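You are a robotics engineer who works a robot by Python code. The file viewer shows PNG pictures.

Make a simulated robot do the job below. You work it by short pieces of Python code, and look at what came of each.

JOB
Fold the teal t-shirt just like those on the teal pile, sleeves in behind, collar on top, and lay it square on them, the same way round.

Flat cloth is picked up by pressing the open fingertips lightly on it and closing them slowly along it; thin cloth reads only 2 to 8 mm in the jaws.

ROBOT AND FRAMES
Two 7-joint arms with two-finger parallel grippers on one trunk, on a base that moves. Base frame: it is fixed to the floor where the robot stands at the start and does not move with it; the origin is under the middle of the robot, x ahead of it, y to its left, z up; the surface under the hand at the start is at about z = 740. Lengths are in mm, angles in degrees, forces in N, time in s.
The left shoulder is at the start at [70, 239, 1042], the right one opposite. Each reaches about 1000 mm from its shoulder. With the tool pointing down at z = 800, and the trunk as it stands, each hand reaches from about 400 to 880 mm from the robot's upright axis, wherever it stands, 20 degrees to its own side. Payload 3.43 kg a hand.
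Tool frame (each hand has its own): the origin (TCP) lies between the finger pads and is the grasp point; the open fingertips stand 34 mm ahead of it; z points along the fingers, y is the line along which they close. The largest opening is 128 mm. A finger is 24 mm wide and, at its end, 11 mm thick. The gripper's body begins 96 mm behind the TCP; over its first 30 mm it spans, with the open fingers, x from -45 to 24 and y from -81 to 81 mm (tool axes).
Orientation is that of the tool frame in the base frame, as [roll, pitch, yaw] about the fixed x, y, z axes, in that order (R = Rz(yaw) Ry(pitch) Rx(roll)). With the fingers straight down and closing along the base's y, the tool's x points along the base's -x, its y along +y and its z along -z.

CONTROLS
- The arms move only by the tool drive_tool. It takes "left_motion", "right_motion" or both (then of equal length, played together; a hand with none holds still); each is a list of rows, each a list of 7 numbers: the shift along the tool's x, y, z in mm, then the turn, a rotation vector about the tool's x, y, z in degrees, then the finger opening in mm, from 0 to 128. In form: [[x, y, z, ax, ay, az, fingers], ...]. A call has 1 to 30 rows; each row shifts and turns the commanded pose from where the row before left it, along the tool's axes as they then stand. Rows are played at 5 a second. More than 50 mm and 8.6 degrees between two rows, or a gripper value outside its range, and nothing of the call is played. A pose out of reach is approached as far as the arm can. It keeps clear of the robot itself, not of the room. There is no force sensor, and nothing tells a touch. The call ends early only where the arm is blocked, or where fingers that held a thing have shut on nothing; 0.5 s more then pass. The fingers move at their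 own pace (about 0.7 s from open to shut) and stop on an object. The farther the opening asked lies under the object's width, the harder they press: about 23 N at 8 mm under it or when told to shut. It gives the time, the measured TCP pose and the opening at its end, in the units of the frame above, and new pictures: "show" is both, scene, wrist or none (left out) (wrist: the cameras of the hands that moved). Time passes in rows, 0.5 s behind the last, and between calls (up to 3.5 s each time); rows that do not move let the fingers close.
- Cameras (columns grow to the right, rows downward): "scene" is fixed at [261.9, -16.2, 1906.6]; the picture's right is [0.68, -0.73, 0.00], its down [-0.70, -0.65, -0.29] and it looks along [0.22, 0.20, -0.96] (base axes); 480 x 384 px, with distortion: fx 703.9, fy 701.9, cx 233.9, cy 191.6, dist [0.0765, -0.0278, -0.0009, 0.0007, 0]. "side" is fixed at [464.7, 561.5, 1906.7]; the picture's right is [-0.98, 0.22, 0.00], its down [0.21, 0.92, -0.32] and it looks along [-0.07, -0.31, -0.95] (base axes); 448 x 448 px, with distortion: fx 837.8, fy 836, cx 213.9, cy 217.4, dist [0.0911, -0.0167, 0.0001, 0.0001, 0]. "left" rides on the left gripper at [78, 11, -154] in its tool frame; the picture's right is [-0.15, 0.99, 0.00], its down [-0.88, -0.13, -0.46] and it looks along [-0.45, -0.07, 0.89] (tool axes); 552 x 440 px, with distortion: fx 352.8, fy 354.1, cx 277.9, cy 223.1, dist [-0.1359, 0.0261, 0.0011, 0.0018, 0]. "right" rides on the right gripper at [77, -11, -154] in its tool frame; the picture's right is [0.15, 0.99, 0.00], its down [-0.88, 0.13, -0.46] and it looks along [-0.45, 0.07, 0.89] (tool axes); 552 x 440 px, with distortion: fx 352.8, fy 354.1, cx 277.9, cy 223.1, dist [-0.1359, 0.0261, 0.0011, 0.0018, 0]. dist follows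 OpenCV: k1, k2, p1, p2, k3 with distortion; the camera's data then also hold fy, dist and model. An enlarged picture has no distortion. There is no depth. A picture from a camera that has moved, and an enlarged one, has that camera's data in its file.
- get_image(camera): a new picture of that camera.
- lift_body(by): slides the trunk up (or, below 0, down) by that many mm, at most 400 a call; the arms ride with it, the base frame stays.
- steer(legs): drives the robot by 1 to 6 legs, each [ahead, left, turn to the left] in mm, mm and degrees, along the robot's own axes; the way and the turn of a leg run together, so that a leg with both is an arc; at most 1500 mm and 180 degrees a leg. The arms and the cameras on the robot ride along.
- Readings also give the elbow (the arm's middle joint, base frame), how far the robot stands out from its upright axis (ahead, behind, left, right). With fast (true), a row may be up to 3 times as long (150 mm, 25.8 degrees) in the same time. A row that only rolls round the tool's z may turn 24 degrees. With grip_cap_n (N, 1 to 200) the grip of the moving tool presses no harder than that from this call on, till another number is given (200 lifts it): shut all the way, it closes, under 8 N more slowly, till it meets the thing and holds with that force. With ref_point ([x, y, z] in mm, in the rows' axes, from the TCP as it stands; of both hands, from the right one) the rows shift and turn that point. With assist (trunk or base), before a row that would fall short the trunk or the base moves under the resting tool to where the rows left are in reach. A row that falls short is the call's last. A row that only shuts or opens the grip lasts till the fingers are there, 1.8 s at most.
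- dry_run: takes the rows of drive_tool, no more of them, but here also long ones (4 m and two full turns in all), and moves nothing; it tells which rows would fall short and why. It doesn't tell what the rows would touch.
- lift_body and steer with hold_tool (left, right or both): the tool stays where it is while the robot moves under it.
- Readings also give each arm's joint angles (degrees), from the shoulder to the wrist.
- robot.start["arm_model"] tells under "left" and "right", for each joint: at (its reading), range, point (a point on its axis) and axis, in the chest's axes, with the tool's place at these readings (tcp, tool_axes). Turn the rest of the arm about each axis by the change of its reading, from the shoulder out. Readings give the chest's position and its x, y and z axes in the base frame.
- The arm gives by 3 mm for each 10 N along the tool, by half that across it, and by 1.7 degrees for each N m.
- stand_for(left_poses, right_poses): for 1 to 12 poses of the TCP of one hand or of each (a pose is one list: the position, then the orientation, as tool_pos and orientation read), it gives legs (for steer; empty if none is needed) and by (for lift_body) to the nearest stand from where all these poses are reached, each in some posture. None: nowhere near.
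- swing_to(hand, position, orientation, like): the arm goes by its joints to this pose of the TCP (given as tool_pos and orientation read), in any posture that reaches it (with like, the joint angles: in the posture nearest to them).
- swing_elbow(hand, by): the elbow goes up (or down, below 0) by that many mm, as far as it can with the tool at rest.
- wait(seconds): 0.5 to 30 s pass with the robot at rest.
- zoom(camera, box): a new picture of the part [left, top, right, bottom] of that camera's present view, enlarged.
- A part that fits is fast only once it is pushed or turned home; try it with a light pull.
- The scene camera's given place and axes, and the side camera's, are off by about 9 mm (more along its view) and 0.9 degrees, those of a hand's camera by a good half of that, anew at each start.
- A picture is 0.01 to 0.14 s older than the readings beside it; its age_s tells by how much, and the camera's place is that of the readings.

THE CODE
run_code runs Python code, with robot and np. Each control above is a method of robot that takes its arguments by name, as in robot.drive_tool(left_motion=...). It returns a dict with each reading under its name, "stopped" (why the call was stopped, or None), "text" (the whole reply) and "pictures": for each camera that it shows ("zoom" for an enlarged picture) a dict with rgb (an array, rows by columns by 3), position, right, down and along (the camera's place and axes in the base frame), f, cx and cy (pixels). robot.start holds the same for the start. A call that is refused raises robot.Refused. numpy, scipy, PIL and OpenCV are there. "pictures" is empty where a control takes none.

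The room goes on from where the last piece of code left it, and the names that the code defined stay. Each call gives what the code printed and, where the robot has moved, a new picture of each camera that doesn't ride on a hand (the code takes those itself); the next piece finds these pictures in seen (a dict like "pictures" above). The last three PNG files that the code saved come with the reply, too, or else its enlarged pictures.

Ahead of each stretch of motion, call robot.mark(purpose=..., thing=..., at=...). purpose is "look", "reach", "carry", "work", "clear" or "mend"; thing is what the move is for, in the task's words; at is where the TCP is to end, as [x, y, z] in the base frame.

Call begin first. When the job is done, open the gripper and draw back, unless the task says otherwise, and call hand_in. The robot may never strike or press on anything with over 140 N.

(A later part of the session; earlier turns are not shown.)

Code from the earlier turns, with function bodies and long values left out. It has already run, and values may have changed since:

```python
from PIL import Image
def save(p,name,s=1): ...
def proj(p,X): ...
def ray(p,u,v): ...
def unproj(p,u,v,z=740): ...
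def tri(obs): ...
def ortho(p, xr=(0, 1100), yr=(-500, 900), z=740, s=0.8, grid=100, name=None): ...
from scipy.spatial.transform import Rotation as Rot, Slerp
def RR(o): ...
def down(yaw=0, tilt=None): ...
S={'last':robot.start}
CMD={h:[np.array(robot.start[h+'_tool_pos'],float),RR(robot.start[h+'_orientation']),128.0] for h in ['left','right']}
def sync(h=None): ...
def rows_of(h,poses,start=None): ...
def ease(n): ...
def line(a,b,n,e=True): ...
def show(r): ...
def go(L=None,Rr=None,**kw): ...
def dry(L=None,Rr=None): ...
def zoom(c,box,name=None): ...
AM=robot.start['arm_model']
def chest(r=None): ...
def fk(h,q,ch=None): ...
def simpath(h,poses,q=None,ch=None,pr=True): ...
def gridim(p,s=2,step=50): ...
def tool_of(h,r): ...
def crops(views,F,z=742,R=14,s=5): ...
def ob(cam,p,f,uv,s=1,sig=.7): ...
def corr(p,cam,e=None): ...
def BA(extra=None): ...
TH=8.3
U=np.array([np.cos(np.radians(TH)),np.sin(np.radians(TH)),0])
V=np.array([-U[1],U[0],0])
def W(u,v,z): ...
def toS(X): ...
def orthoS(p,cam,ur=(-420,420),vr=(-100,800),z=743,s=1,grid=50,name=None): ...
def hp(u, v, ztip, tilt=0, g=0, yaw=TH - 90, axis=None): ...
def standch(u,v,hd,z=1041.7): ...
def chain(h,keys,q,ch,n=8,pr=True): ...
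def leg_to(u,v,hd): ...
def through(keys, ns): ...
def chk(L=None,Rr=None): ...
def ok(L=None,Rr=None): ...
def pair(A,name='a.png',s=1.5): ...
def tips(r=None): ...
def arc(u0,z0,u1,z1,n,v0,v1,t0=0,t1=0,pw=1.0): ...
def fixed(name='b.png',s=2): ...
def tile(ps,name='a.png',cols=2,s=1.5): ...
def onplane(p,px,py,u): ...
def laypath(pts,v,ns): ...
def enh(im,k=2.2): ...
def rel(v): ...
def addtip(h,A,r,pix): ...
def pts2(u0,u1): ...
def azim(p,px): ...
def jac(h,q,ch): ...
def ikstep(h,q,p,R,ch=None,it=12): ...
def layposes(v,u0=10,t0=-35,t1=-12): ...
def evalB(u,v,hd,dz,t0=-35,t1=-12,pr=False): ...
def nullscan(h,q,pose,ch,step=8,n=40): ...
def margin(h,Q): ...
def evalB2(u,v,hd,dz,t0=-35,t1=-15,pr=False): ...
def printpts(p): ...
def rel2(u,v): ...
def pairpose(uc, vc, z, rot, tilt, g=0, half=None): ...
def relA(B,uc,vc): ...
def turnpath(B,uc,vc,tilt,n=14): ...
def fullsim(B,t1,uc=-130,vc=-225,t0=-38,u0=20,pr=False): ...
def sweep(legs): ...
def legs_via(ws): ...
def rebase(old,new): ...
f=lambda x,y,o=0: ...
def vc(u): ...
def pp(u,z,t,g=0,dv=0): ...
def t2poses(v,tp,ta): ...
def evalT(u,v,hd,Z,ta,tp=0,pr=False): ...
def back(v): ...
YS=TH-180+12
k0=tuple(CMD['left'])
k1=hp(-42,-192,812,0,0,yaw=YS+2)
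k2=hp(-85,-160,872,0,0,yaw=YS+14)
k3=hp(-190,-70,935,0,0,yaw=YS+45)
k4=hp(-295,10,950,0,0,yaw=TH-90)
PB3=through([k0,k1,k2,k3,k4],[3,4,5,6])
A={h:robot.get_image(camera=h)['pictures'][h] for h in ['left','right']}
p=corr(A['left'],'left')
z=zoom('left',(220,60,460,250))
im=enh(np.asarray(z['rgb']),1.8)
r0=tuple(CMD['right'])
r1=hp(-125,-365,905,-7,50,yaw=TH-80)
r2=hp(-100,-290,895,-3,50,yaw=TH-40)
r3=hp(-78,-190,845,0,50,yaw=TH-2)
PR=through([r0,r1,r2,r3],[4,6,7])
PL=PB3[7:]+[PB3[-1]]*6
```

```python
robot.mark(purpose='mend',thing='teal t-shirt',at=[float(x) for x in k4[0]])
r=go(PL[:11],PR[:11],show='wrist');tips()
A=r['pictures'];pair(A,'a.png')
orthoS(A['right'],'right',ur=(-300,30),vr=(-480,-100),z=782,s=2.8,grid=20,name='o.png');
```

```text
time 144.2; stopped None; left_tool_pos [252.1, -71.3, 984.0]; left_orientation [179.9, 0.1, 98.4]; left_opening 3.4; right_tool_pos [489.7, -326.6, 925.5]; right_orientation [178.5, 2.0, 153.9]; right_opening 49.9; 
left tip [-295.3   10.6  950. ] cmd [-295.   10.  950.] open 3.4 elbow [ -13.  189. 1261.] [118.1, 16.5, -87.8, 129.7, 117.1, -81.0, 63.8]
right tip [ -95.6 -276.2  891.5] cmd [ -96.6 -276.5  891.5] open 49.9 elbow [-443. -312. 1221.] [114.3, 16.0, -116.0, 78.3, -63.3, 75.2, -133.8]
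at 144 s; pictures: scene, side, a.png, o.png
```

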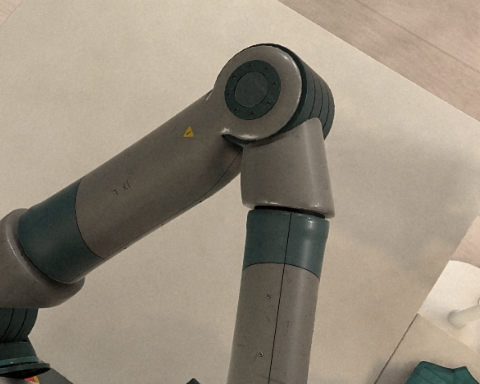

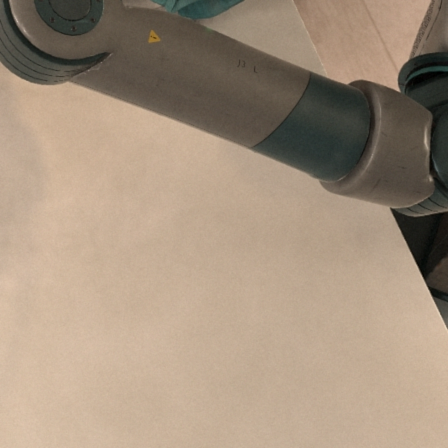

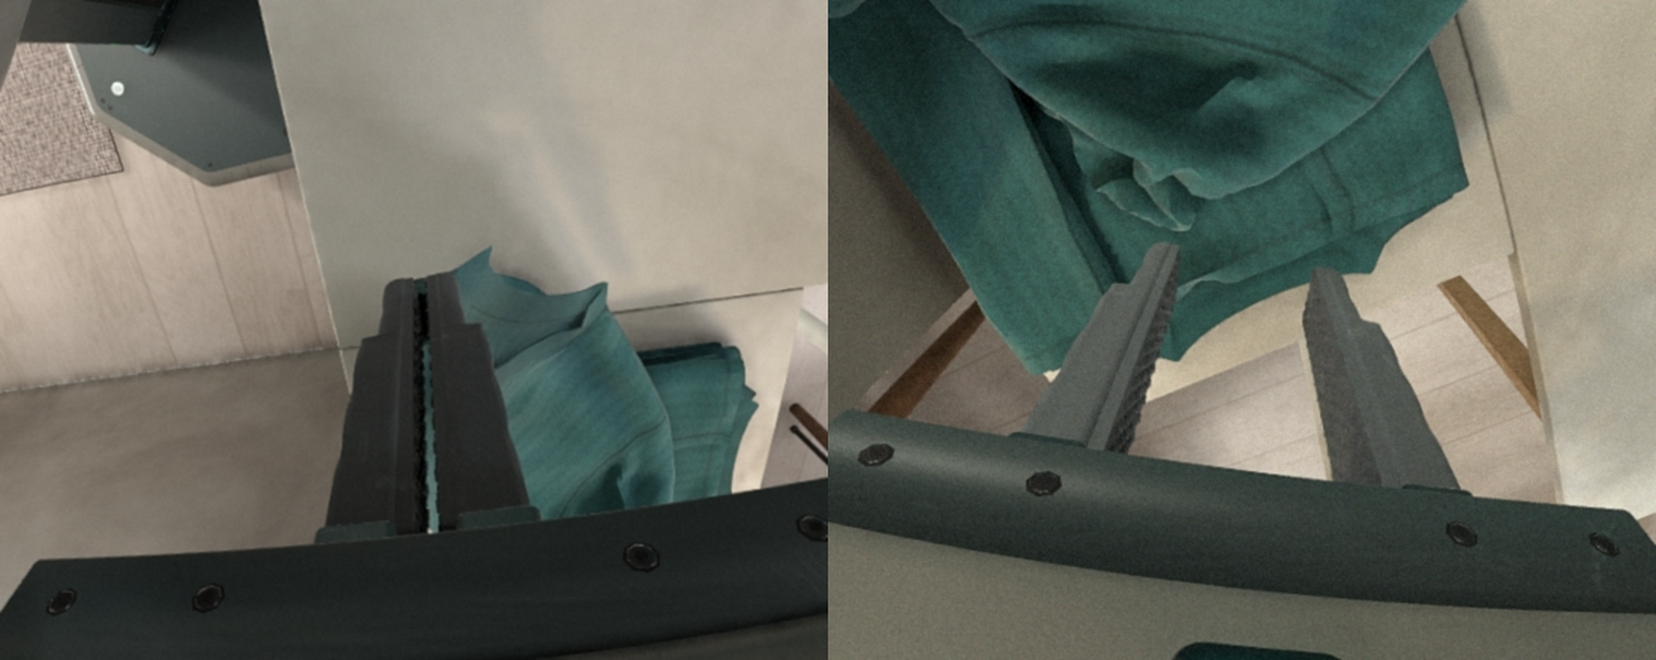

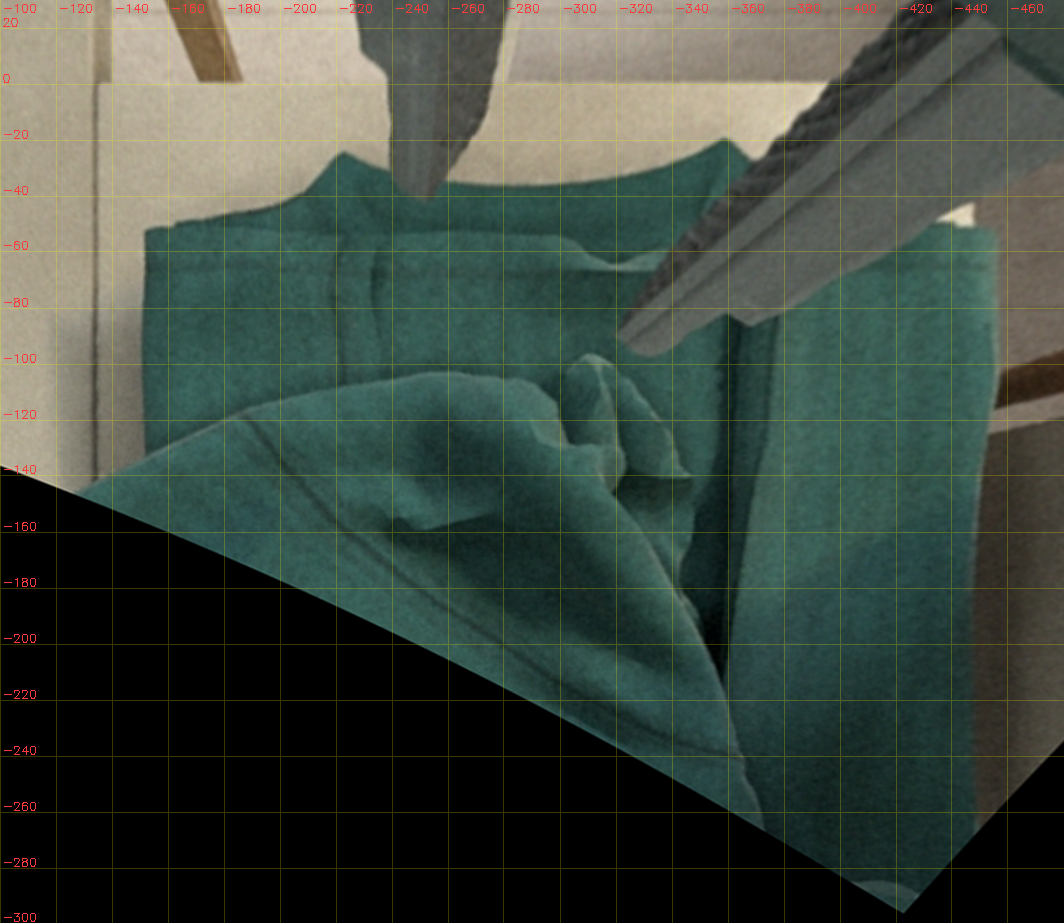

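```python
def hq(u,v,z,g,roll=3,yaw=TH):
    # roll>0: wrist toward +v
    R=down(yaw,-U*roll)
    return (W(u,v,z)-34*R.apply([0,0,1]),R,g)
print(toS(hq(-71,-171,780,50)[0]))
ra=hq(-76,-200,850,50,2,TH-6);rb=hq(-71,-172,803,50);rc=hq(-71,-171,786,50)
PR2=through([tuple(CMD['right']),ra,rb,rc],[5,4,2])
chk(None,PR2);ok(None,PR2)
robot.mark(purpose='mend',thing='teal t-shirt',at=[float(x) for x in rc[0]])
r=go(None,PR2[:9],show='wrist');tips()
A={h:robot.get_image(camera=h)['pictures'][h] for h in ['left','right']}
pair(A,'a.png')
orthoS(A['right'],'right',ur=(-150,10),vr=(-330,-100),z=783,s=4,grid=20,name='o.png');
```

```text
[ -71.         -169.22057749  813.95340418]
right 11 step 21.5 7.7 elbow v -307.0 -274.0 q [ 106.    5. -116.   78.  -72.   70. -153.] [ 113.   14. -114.   82.  -64.   76. -140.]
every row is in reach
time 147.3; stopped None; left_tool_pos [251.8, -71.5, 984.1]; left_orientation [179.9, 0.1, 98.3]; left_opening 3.4; right_tool_pos [501.9, -216.8, 836.8]; right_orientation [-177.3, -0.1, -171.8]; right_opening 49.9; 
left tip [-295.6   10.5  950.1] cmd [-295.   10.  950.] open 3.4 elbow [ -13.  189. 1261.] [118.2, 16.4, -87.8, 129.6, 117.1, -81.0, 63.8]
right tip [ -69.2 -170.9  802.8] cmd [ -71. -172.  803.] open 49.9 elbow [-373. -273. 1176.] [107.4, 5.9, -115.0, 82.5, -71.4, 71.8, -152.2]
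at 147 s; pictures: scene, side, a.png, o.png
```

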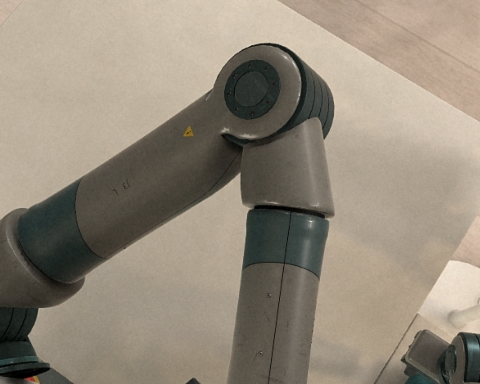

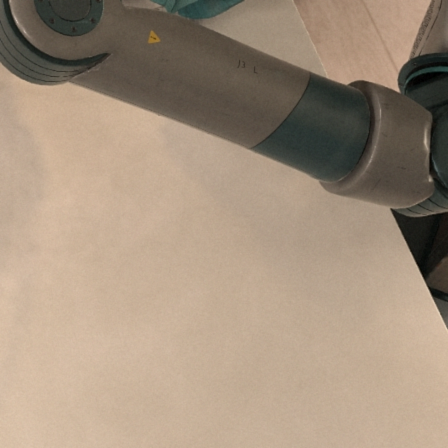

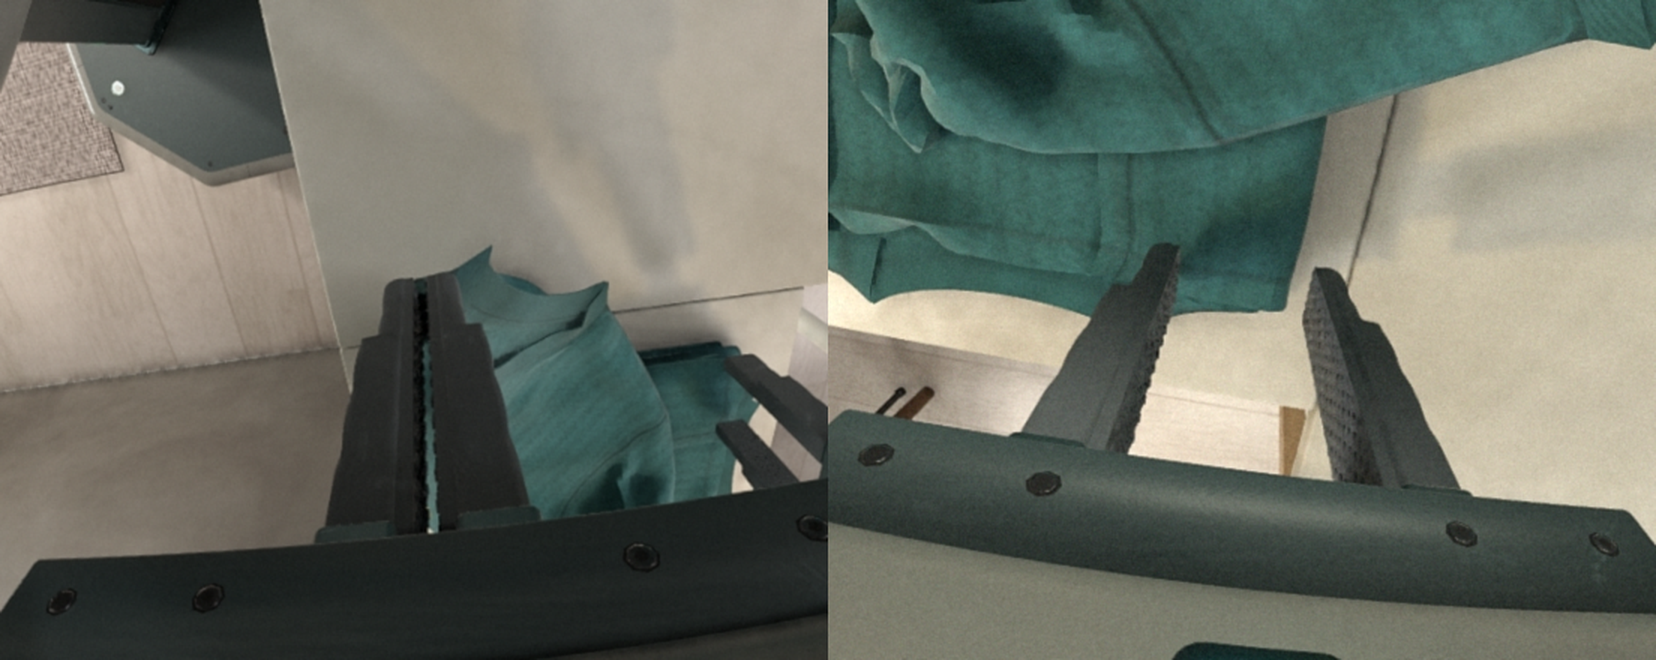

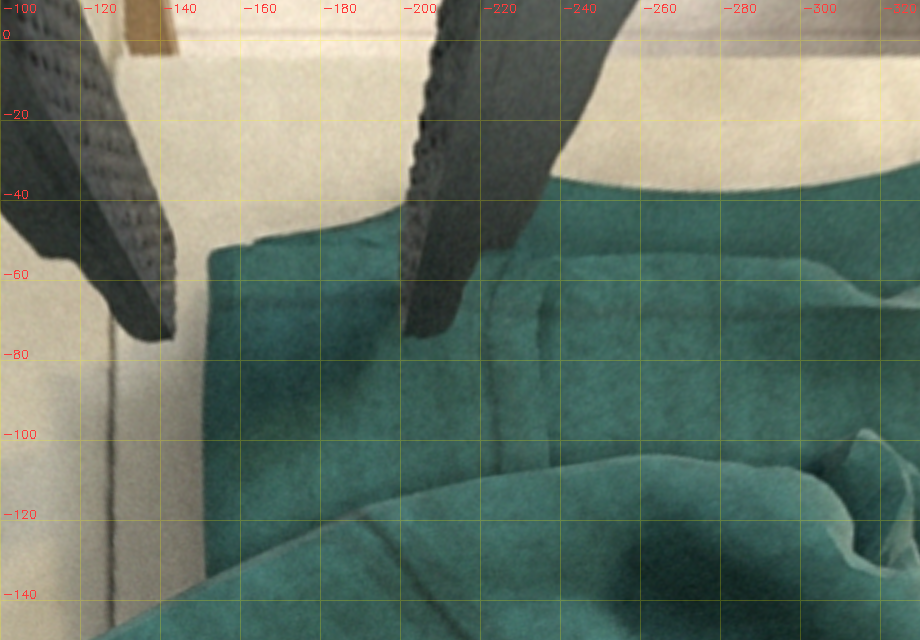

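```python
r=go(None,[hq(-72,-172,791,50),hq(-72,-172,783,50),hq(-72,-172,780,50),hq(-72,-172,780,50)],show='wrist');tips()
B0=r['pictures']['right']
save(B0,'a.png',1.8)
```

```text
time 148.3; stopped None; left_tool_pos [251.4, -71.4, 984.3]; left_orientation [179.9, 0.1, 98.3]; left_opening 3.4; right_tool_pos [500.6, -218.1, 816.7]; right_orientation [-177.2, 0.0, -171.9]; right_opening 49.9; 
left tip [-296.    10.6  950.3] cmd [-295.   10.  950.] open 3.4 elbow [ -13.  188. 1261.] [118.2, 16.4, -87.8, 129.6, 117.1, -81.0, 63.8]
right tip [ -70.7 -172.1  782.7] cmd [ -72. -172.  780.] open 49.9 elbow [-371. -275. 1164.] [105.8, 5.9, -115.7, 82.8, -73.0, 70.5, -151.4]
at 148 s; pictures: scene, side, a.png
```

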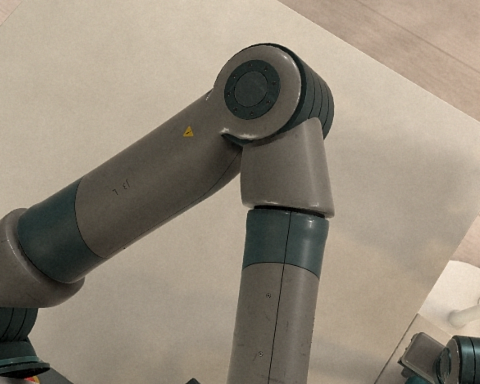

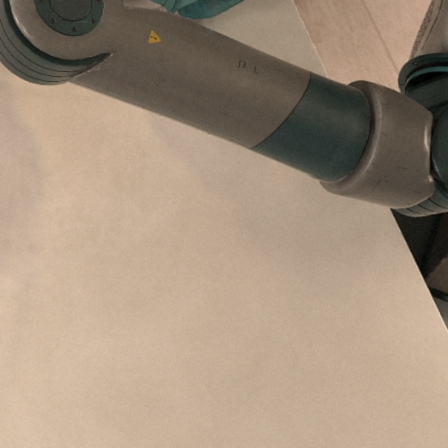

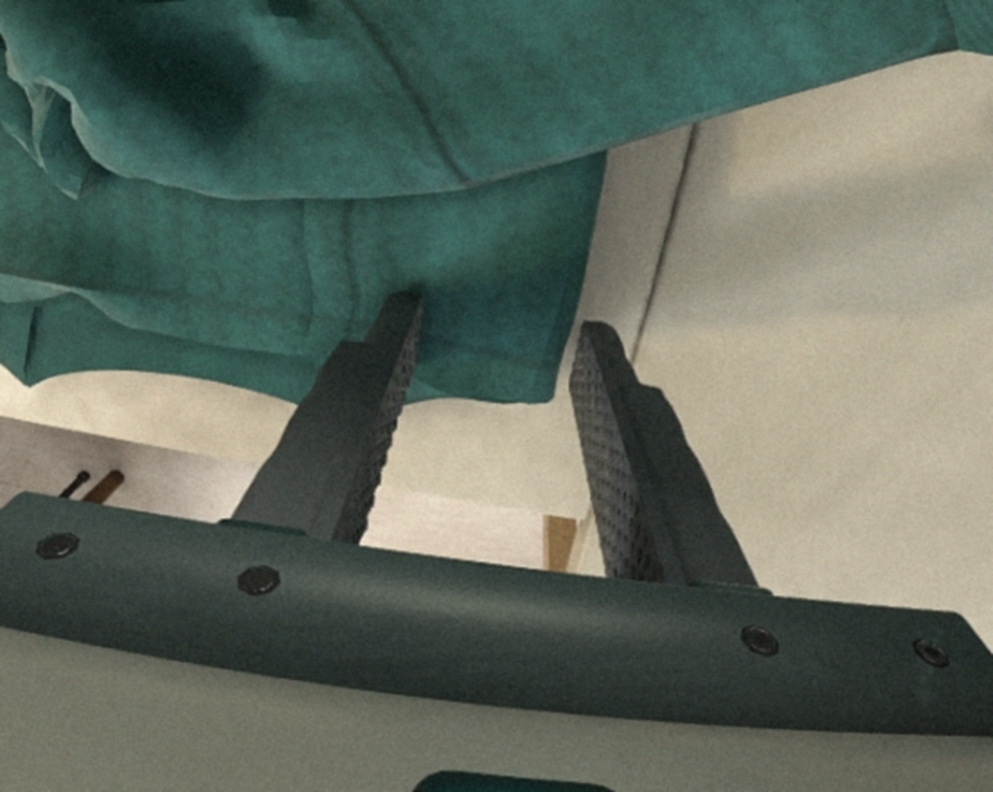

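```python
gs=[44,38,32,26,20]
r=go(None,[hq(-72,-172-6*(50-g)/50,780,g) for g in gs],show='wrist');tips()
B1=r['pictures']['right']
r=go(None,[hq(-72,-172-6*(50-g)/50,780,g) for g in [14,8,2,0,0]],show='wrist');tips()
B2=r['pictures']['right']
z1=zoom('left',(400,170,552,330));z2=zoom('right',(180,110,380,270))
tile([B1,B2,z1,z2],'a.png',2,1.4)
```

```text
time 150.7; stopped None; left_tool_pos [251.4, -71.5, 984.2]; left_orientation [179.9, 0.1, 98.3]; left_opening 3.4; right_tool_pos [501.5, -222.0, 817.0]; right_orientation [-176.6, 0.1, -172.0]; right_opening 19.8; 
left tip [-296.    10.5  950.2] cmd [-295.   10.  950.] open 3.4 elbow [ -13.  188. 1261.] [118.1, 16.4, -87.9, 129.6, 117.0, -80.9, 63.8]
right tip [ -70.3 -176.4  783.1] cmd [ -72.  -175.6  780. ] open 19.8 elbow [-370. -274. 1168.] [106.1, 5.8, -116.5, 82.7, -73.0, 70.0, -151.5]
time 152.2; stopped None; left_tool_pos [251.4, -71.2, 984.3]; left_orientation [179.9, 0.1, 98.3]; left_opening 3.4; right_tool_pos [501.7, -222.6, 817.3]; right_orientation [-177.2, 0.1, -172.1]; right_opening 6.2; 
left tip [-296.    10.8  950.3] cmd [-295.   10.  950.] open 3.4 elbow [ -13.  188. 1261.] [118.0, 16.4, -87.9, 129.6, 117.0, -80.9, 63.8]
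right tip [ -70.2 -176.7  783.3] cmd [ -72. -178.  780.] open 6.2 elbow [-372. -276. 1166.] [105.9, 6.1, -116.2, 82.4, -72.6, 70.1, -152.0]
at 152 s; pictures: scene, side, a.png
```

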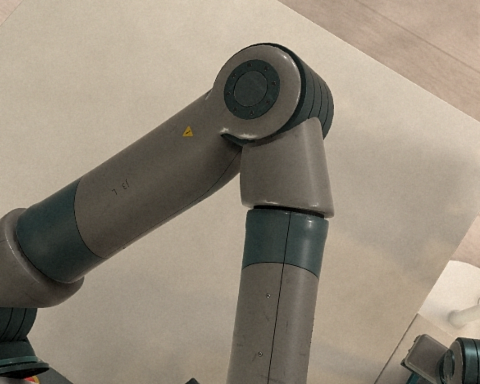

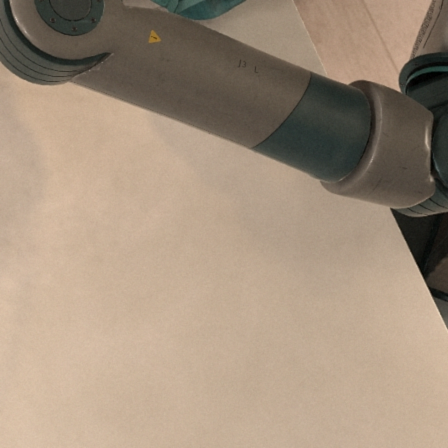

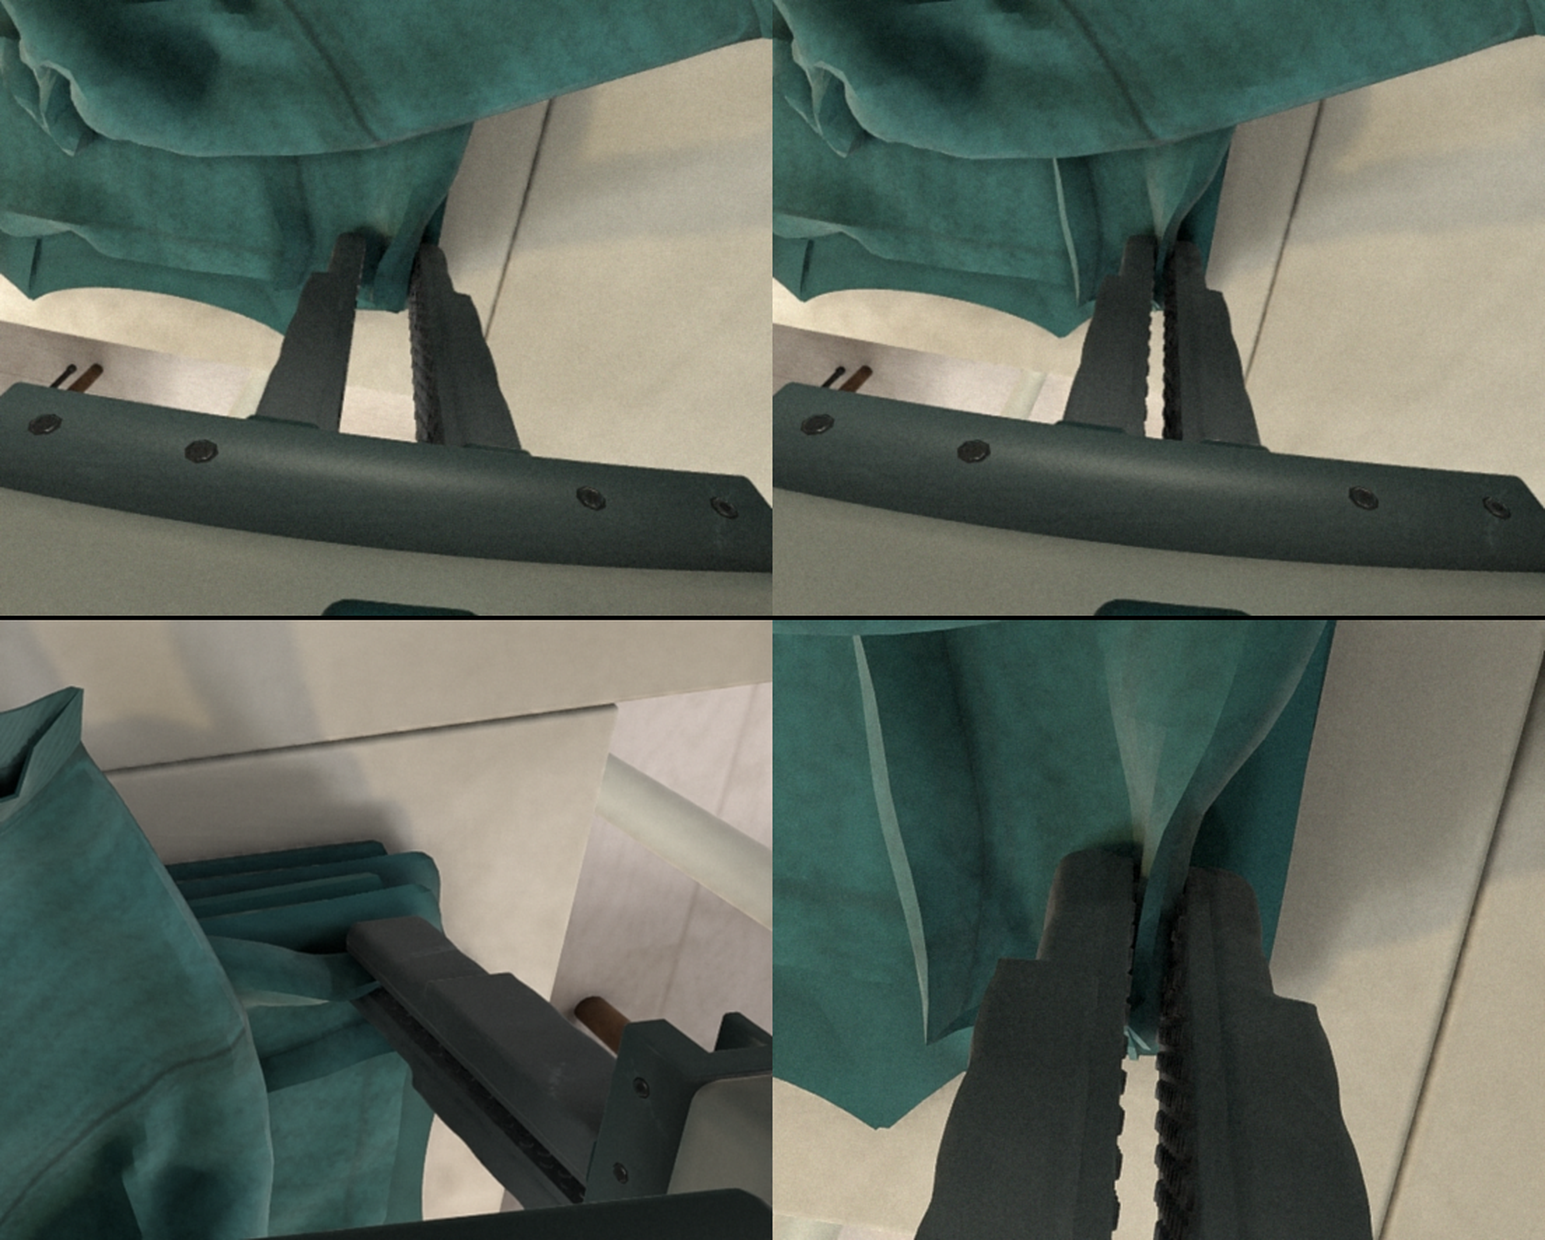

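```python
def sh(uc,vc,z,ang,half,tilt=0,g=0):
    # ridge S(left)-H(right); ang = direction from H to S, from +u; tilt>0: wrist toward the ridge's "far" side
    Rz=Rot.from_euler('z',ang-90,degrees=True);d=Rz.apply(V);out=[]
    for sg in (1,-1):
        R=down(TH-90+ang-90,d*tilt);p=W(uc,vc,z)+sg*half*d
        out.append((p-34*R.apply([0,0,1]),R,g))
    return out
l0=tuple(CMD['left']);r0=tuple(CMD['right'])
E=sh(-75,-5,990,68,285,-10)
print(toS(E[0][0]),toS(E[1][0]))
l1=hp(-285,25,955,0,0,TH-90);r1=hq(-73,-177,815,0,2,TH-4)
l2=hp(-170,160,985,-3,0,TH-97);r2=hp(-105,-200,920,0,0,TH-55)
PL=through([l0,l1,l2,E[0]],[3,8,9]);PR=through([r0,r1,r2,E[1]],[3,8,9])
chk(PL,PR);ok(PL,PR)
print([int(np.linalg.norm(a_[0]-b_[0])) for a_,b_ in zip(PL,PR)])
qL=simpath('left',PL)[-1][0];qR=simpath('right',PR)[-1][0]
for zc in (1300,1360):
  for su in (-575,-610):
    ch=standch(su,330,TH,zc);print('chest',zc,su)
    keys=[sh(200,335,1300,90,312,-30),sh(375,335,1290,90,315,-45),sh(300,335,1170,90,315,-43),sh(100,335,990,90,315,-35),sh(-100,335,840,90,315,-24),sh(-240,335,752,90,315,-15)]
    chain('left',[k[0] for k in keys],qL,ch);chain('right',[k[1] for k in keys],qR,ch)
```

```text
[  26.28875038  261.45909013 1023.4834636 ] [-187.23700787 -267.03570697 1023.4834636 ]
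left 20 step 27.2 2.3 elbow v 192.0 587.0 q [ 113.   18.  -88.  129.  106. -108.  -15.] [120.  76. -80. 141. 124. -81.  63.]
right 20 step 16.0 7.8 elbow v -293.0 -277.0 q [ 106.    6. -128.   82.  -72.   64. -153.] [ 136.   23. -115.   98.  -54.   75.  -54.]
every row is in reach
[332, 327, 323, 321, 320, 322, 327, 335, 346, 359, 371, 385, 400, 417, 437, 460, 484, 511, 539, 570]
left [ 113.   76.  -80.  129.  106. -108.  -15.] elbow [ 478.  544. 1124.]
right [ 136.   23. -128.   98.  -56.   64.  -54.] elbow [  43. -409. 1337.]
chest 1300 -575
left [ 183.  647. 1329.] [107.  43. -82.  83.  81. -88. -50.] elb [-184.  838. 1407.] err 0.0
left [ 351.  650. 1314.] [101.  30. -82.  53.  71. -66. -64.] elb [-123.  753. 1383.] err 0.0
left [ 277.  650. 1195.] [ 93.  43. -86.  81.  63. -64. -46.] elb [-165.  834. 1325.] err 0.0
left [  80.  650. 1018.] [ 80.  59. -92. 117.  48. -67. -23.] elb [-255.  919. 1257.] err 0.0
left [-114.  650.  871.] [  62.   66. -101.  133.   31.  -68.   -7.] elb [-322.  947. 1202.] err 0.0
left [-249.  650.  785.] [  48.   66. -108.  136.   18.  -68.    1.] elb [-357.  950. 1162.] err 0.0
right [ 183.   23. 1329.] [ 137.   33. -136.   82.  -67.   57.  -54.] elb [-239. -124. 1557.] err 0.0
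right [ 351.   20. 1314.] [ 119.   23. -131.   52.  -69.   44.  -65.] elb [-145.  -55. 1479.] err 0.0
right [ 277.   20. 1195.] [ 124.   28. -146.   80.  -88.   30.  -36.] elb [-174.  -97. 1496.] err 0.0
right [  80.   20. 1018.] [ 120.   41. -150.  116. -135.   39.   10.] elb [-203. -177. 1442.] err 0.0
right [-114.   20.  871.] [ 100.   49. -151.  133. -157.   55.   23.] elb [-215. -222. 1322.] err 0.0
right [-249.   20.  785.] [  81.   50. -152.  136. -169.   62.   30.] elb [-228. -227. 1229.] err 0.0
chest 1300 -610
left [ 183.  647. 1329.] [107.  39. -82.  74.  80. -87. -55.] elb [-201.  814. 1409.] err 0.0
left [ 351.  650. 1314.] [101.  22. -81.  36.  74. -63. -75.] elb [-138.  698. 1388.] err 0.0
left [ 277.  650. 1195.] [ 93.  38. -86.  71.  65. -62. -52.] elb [-181.  807. 1326.] err 0.0
left [  80.  650. 1018.] [ 80.  56. -92. 110.  51. -65. -26.] elb [-272.  905. 1257.] err 0.0
left [-114.  650.  871.] [ 64.  64. -99. 128.  35. -66. -11.] elb [-341.  939. 1203.] err 0.0
left [-249.  650.  785.] [  51.   65. -106.  133.   24.  -66.   -3.] elb [-378.  945. 1164.] err 0.0
right [ 183.   23. 1329.] [ 133.   30. -135.   74.  -65.   58.  -59.] elb [-248. -105. 1544.] err 0.0
right [ 351.   20. 1314.] [ 113.   17. -127.   34.  -63.   49.  -77.] elb [-150.  -12. 1443.] err 0.0
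right [ 277.   20. 1195.] [ 120.   26. -143.   70.  -80.   31.  -46.] elb [-189.  -81. 1473.] err 0.0
right [  80.   20. 1018.] [ 119.   36. -152.  110. -132.   34.    8.] elb [-222. -152. 1450.] err 0.0
right [-114.   20.  871.] [ 102.   46. -151.  128. -154.   50.   22.] elb [-236. -208. 1335.] err 0.0
right [-249.   20.  785.] [  85.   48. -152.  133. -165.   57.   28.] elb [-249. -218. 1246.] err 0.0
chest 1360 -575
left [ 183.  647. 1329.] [103.  45. -84.  88.  78. -84. -47.] elb [-187.  851. 1439.] err 0.0
left [ 351.  650. 1314.] [ 97.  32. -84.  58.  69. -62. -60.] elb [-125.  768. 1412.] err 0.0
left [ 277.  650. 1195.] [ 89.  43. -87.  82.  59. -60. -43.] elb [-166.  837. 1357.] err 0.0
left [  80.  650. 1018.] [ 74.  57. -93. 114.  42. -62. -20.] elb [-254.  913. 1288.] err 0.0
left [-114.  650.  871.] [  56.   63. -101.  127.   24.  -64.   -6.] elb [-319.  936. 1230.] err 0.0
left [-249.  650.  785.] [  42.   62. -107.  127.   14.  -63.    2.] elb [-355.  935. 1189.] err 0.0
right [ 183.   23. 1329.] [ 134.   34. -139.   87.  -72.   51.  -49.] elb [-229. -130. 1601.] err 0.0
right [ 351.   20. 1314.] [ 117.   24. -134.   57.  -74.   38.  -59.] elb [-141.  -65. 1521.] err 0.0
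right [ 277.   20. 1195.] [ 120.   27. -149.   81.  -97.   25.  -25.] elb [-158.  -90. 1532.] err 0.0
right [  80.   20. 1018.] [ 110.   42. -146.  113. -143.   41.   13.] elb [-187. -182. 1448.] err 0.0
right [-114.   20.  871.] [  89.   48. -147.  127. -163.   55.   25.] elb [-209. -216. 1329.] err 0.0
right [-249.   20.  785.] [  72.   48. -148.  127. -173.   59.   31.] elb [-230. -215. 1242.] err 0.0
chest 1360 -610
left [ 183.  647. 1329.] [102.  42. -84.  80.  78. -82. -52.] elb [-204.  829. 1439.] err 0.0
left [ 351.  650. 1314.] [ 97.  25. -83.  43.  72. -59. -69.] elb [-140.  721. 1415.] err 0.0
left [ 277.  650. 1195.] [ 89.  39. -87.  72.  62. -57. -49.] elb [-182.  810. 1357.] err 0.0
left [  80.  650. 1018.] [ 75.  54. -93. 107.  44. -60. -24.] elb [-271.  899. 1288.] err 0.0
left [-114.  650.  871.] [  58.   61. -100.  122.   29.  -62.   -9.] elb [-338.  928. 1231.] err 0.0
left [-249.  650.  785.] [  45.   61. -105.  124.   19.  -61.   -1.] elb [-376.  930. 1191.] err 0.0
right [ 183.   23. 1329.] [ 130.   31. -137.   79.  -69.   52.  -54.] elb [-240. -113. 1587.] err 0.0
right [ 351.   20. 1314.] [ 111.   20. -129.   41.  -67.   42.  -70.] elb [-150.  -30. 1487.] err 0.0
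right [ 277.   20. 1195.] [ 116.   25. -146.   71.  -86.   25.  -38.] elb [-176.  -75. 1510.] err 0.0
right [  80.   20. 1018.] [ 110.   38. -148.  107. -140.   36.   12.] elb [-206. -158. 1456.] err 0.0
right [-114.   20.  871.] [  91.   45. -147.  122. -159.   50.   24.] elb [-229. -202. 1341.] err 0.0
right [-249.   20.  785.] [  76.   46. -148.  124. -168.   55.   30.] elb [-250. -206. 1257.] err 0.0
at 152 s; pictures: scene, side
```

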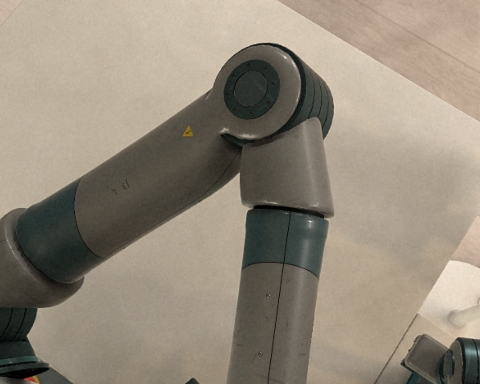

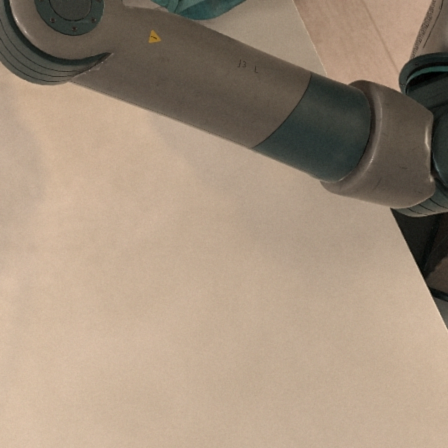

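```python
E=sh(-60,-15,1000,66,285,-10)
l1=hp(-280,12,955,0,0,TH-91);r1=hq(-73,-177,815,0,2,TH-4)
l2=hp(-125,105,990,-4,0,TH-100);r2=hp(-110,-205,930,0,0,TH-55)
PL=through([l0,l1,l2,E[0]],[3,8,9]);PR=through([r0,r1,r2,E[1]],[3,8,9])
chk(PL,PR)
print([int(np.linalg.norm(a_[0]-b_[0])) for a_,b_ in zip(PL,PR)])
if ok(PL,PR):
    robot.mark(purpose='mend',thing='teal t-shirt',at=[float(x) for x in E[1][0]])
    r=go(PL,PR,show='wrist');tips();A=r['pictures'];pair(A,'a.png')
```

```text
left 20 step 28.0 1.9 elbow v 191.0 575.0 q [ 115.   17.  -88.  123.  104. -108.  -20.] [118.  74. -83. 131. 118. -81.  62.]
right 20 step 17.2 7.8 elbow v -291.0 -277.0 q [ 106.    6. -128.   82.  -72.   66. -153.] [ 136.   23. -114.   96.  -54.   76.  -54.]
[329, 321, 312, 303, 293, 286, 282, 284, 290, 302, 316, 333, 353, 377, 403, 433, 464, 498, 533, 570]
every row is in reach
time 157.7; stopped None; left_tool_pos [558.9, 213.7, 1032.7]; left_orientation [170.0, 0.1, 74.5]; left_opening 3.4; right_tool_pos [406.8, -334.8, 1033.8]; right_orientation [170.2, -0.2, 74.0]; right_opening 5.0; 
left tip [ 54.7 246.  999.2] cmd [  55.9  245.4 1000. ] open 3.4 elbow [  24.  576. 1130.] [114.6, 73.5, -81.6, 124.3, 104.9, -108.6, -18.8]
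right tip [-175.  -274.7 1000.3] cmd [-175.9 -275.4 1000. ] open 5.0 elbow [-551. -296. 1332.] [134.9, 24.3, -125.7, 96.4, -56.3, 67.5, -52.2]
at 158 s; pictures: scene, side, a.png
```

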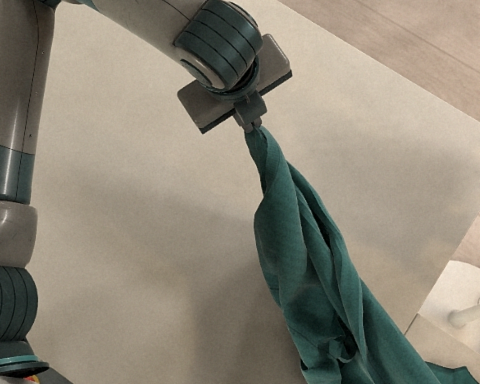

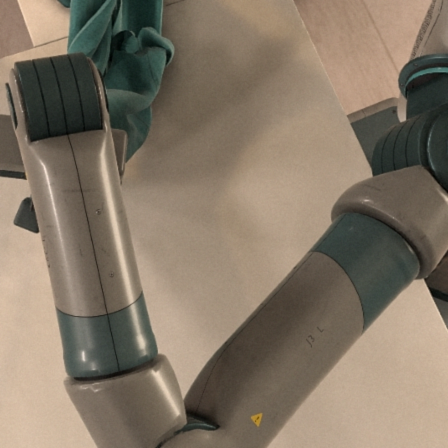

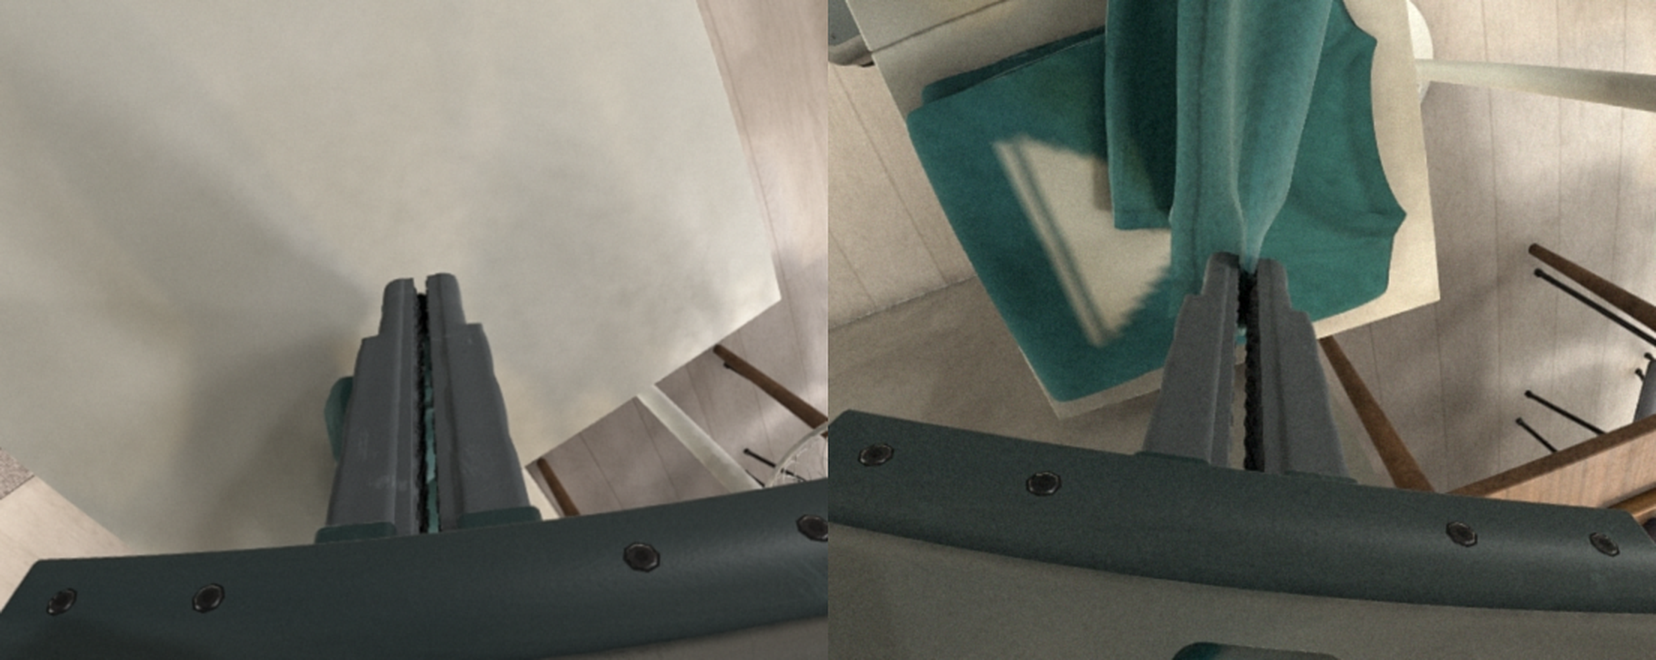

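```python
z1=zoom('scene',(200,100,480,384));z2=zoom('side',(20,0,220,200));z3=zoom('right',(130,0,400,200))
tile([z1,z2,z3],'a.png',2,1.7)
```

```text
at 159 s; pictures: a.png
```

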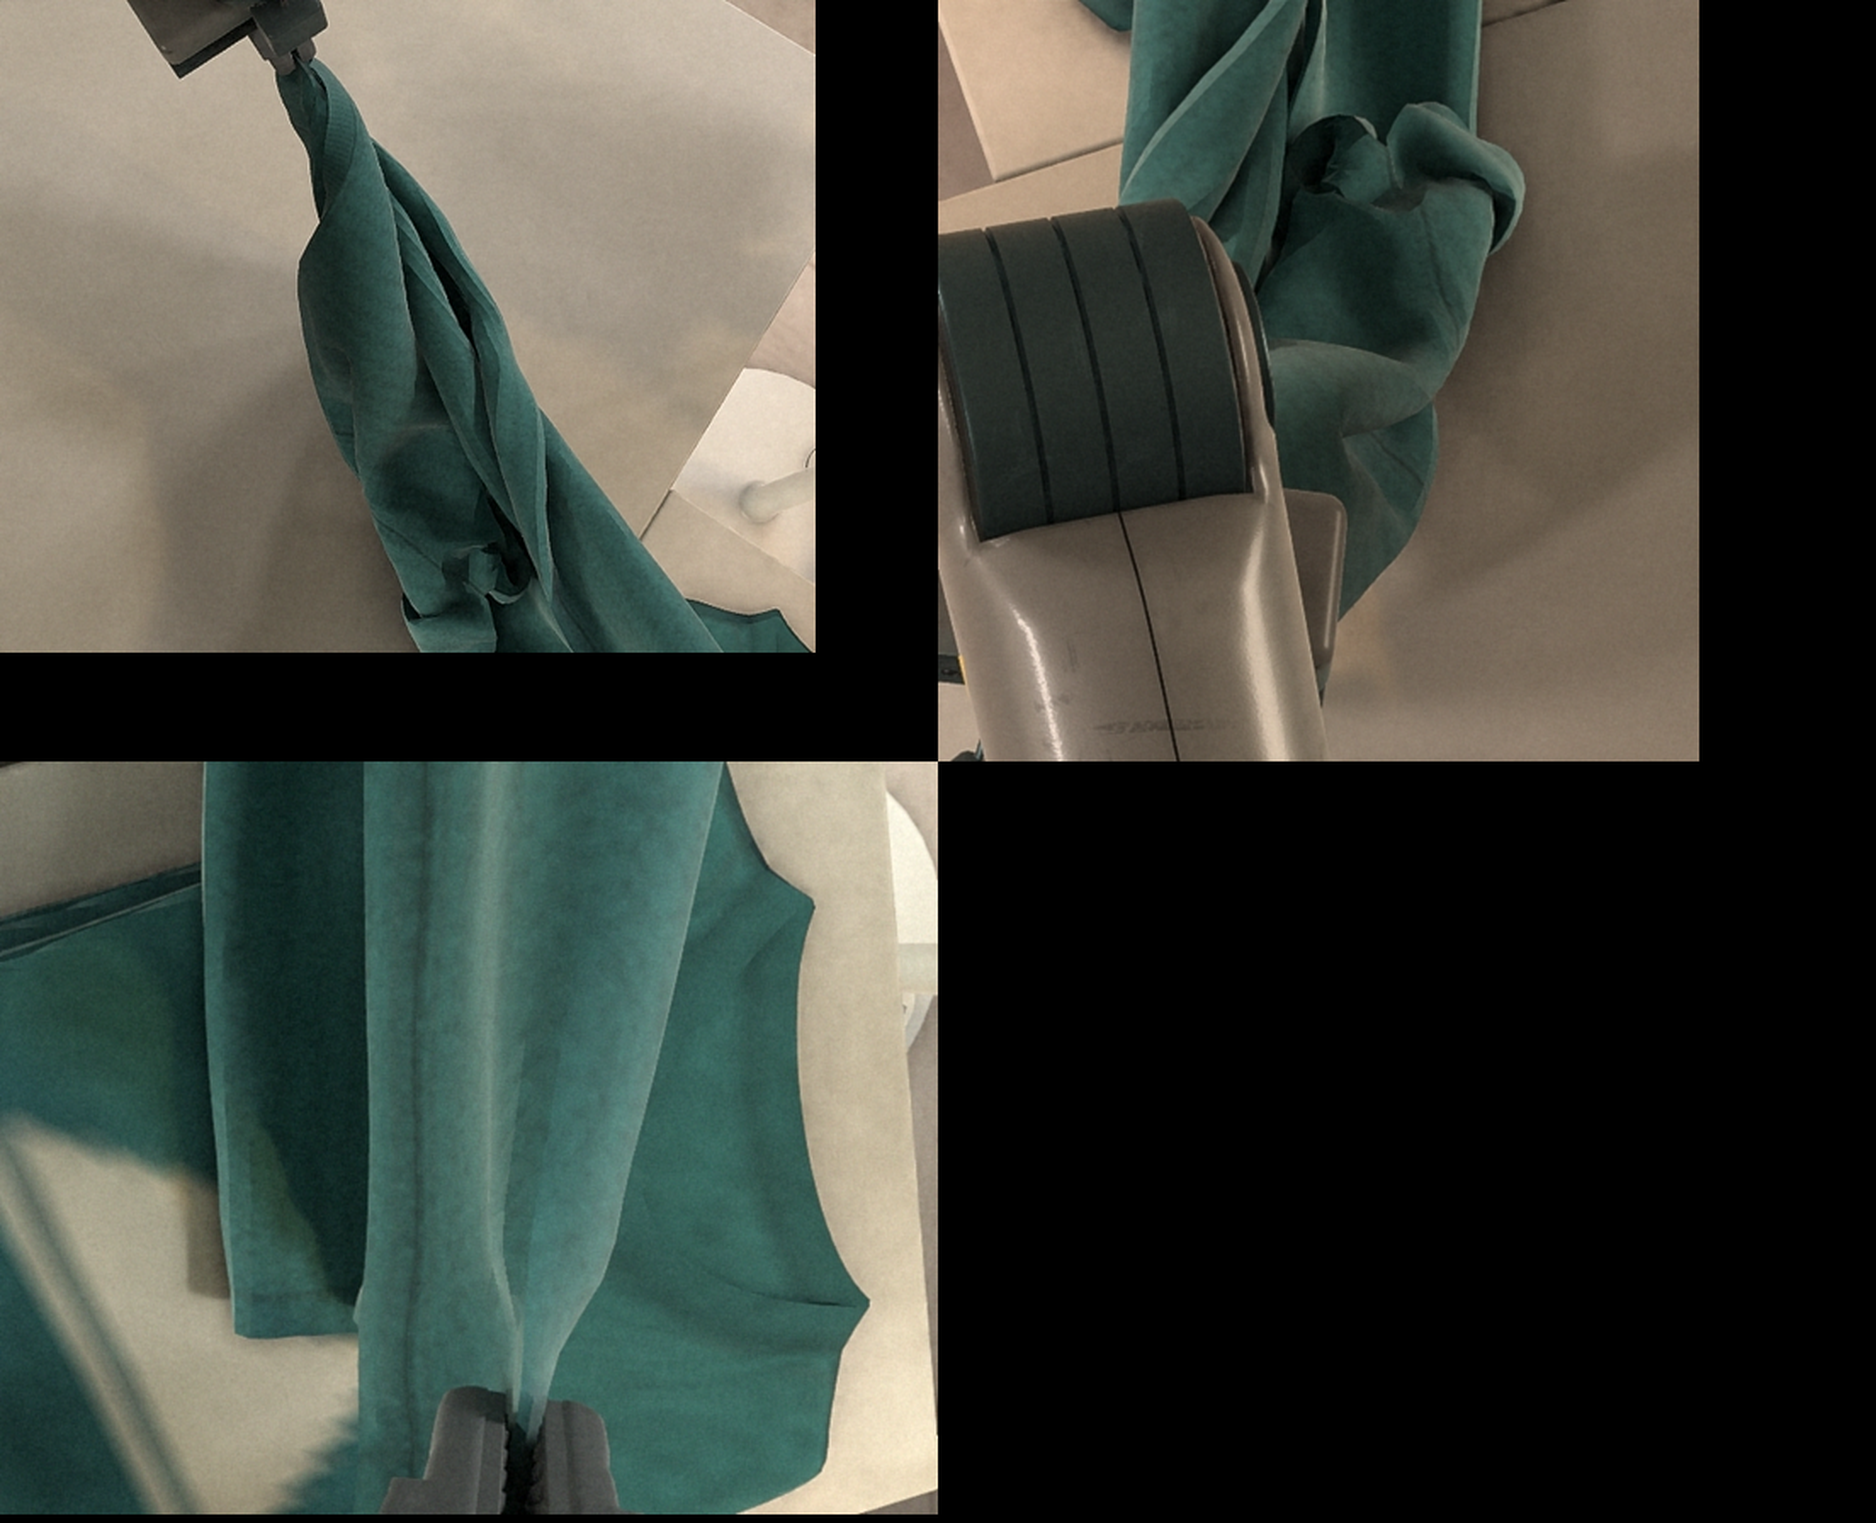

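```python
def lift(by):
    old=S['last'];r=robot.lift_body(by=by);dz=r['chest position'][2]-old['chest position'][2]
    for h in CMD: CMD[h][0]=CMD[h][0]+[0,0,dz]
    S['last']=r;print(r['stopped'],dz,r['chest position']);tips();return r
robot.mark(purpose='mend',thing='teal t-shirt',at=[float(x) for x in CMD['right'][0]+[0,0,280]])
lift(280)
a,b=fixed('b.png',1.8)
A={h:robot.get_image(camera=h)['pictures'][h] for h in ['left','right']}
pair(A,'a.png')
```

```text
None 278.9000000000001 [-38.1, 116.4, 1340.5]
left tip [  55.2  246.  1278.8] cmd [  55.9  245.4 1278.9] open 3.4 elbow [  23.  577. 1411.] [116.0, 73.5, -83.0, 124.3, 105.1, -108.3, -18.9]
right tip [-175.1 -274.7 1279.4] cmd [-175.9 -275.4 1278.9] open 5.0 elbow [-551. -296. 1612.] [135.1, 24.3, -125.9, 96.6, -56.2, 67.4, -52.2]
at 164 s; pictures: scene, side, b.png, a.png
```

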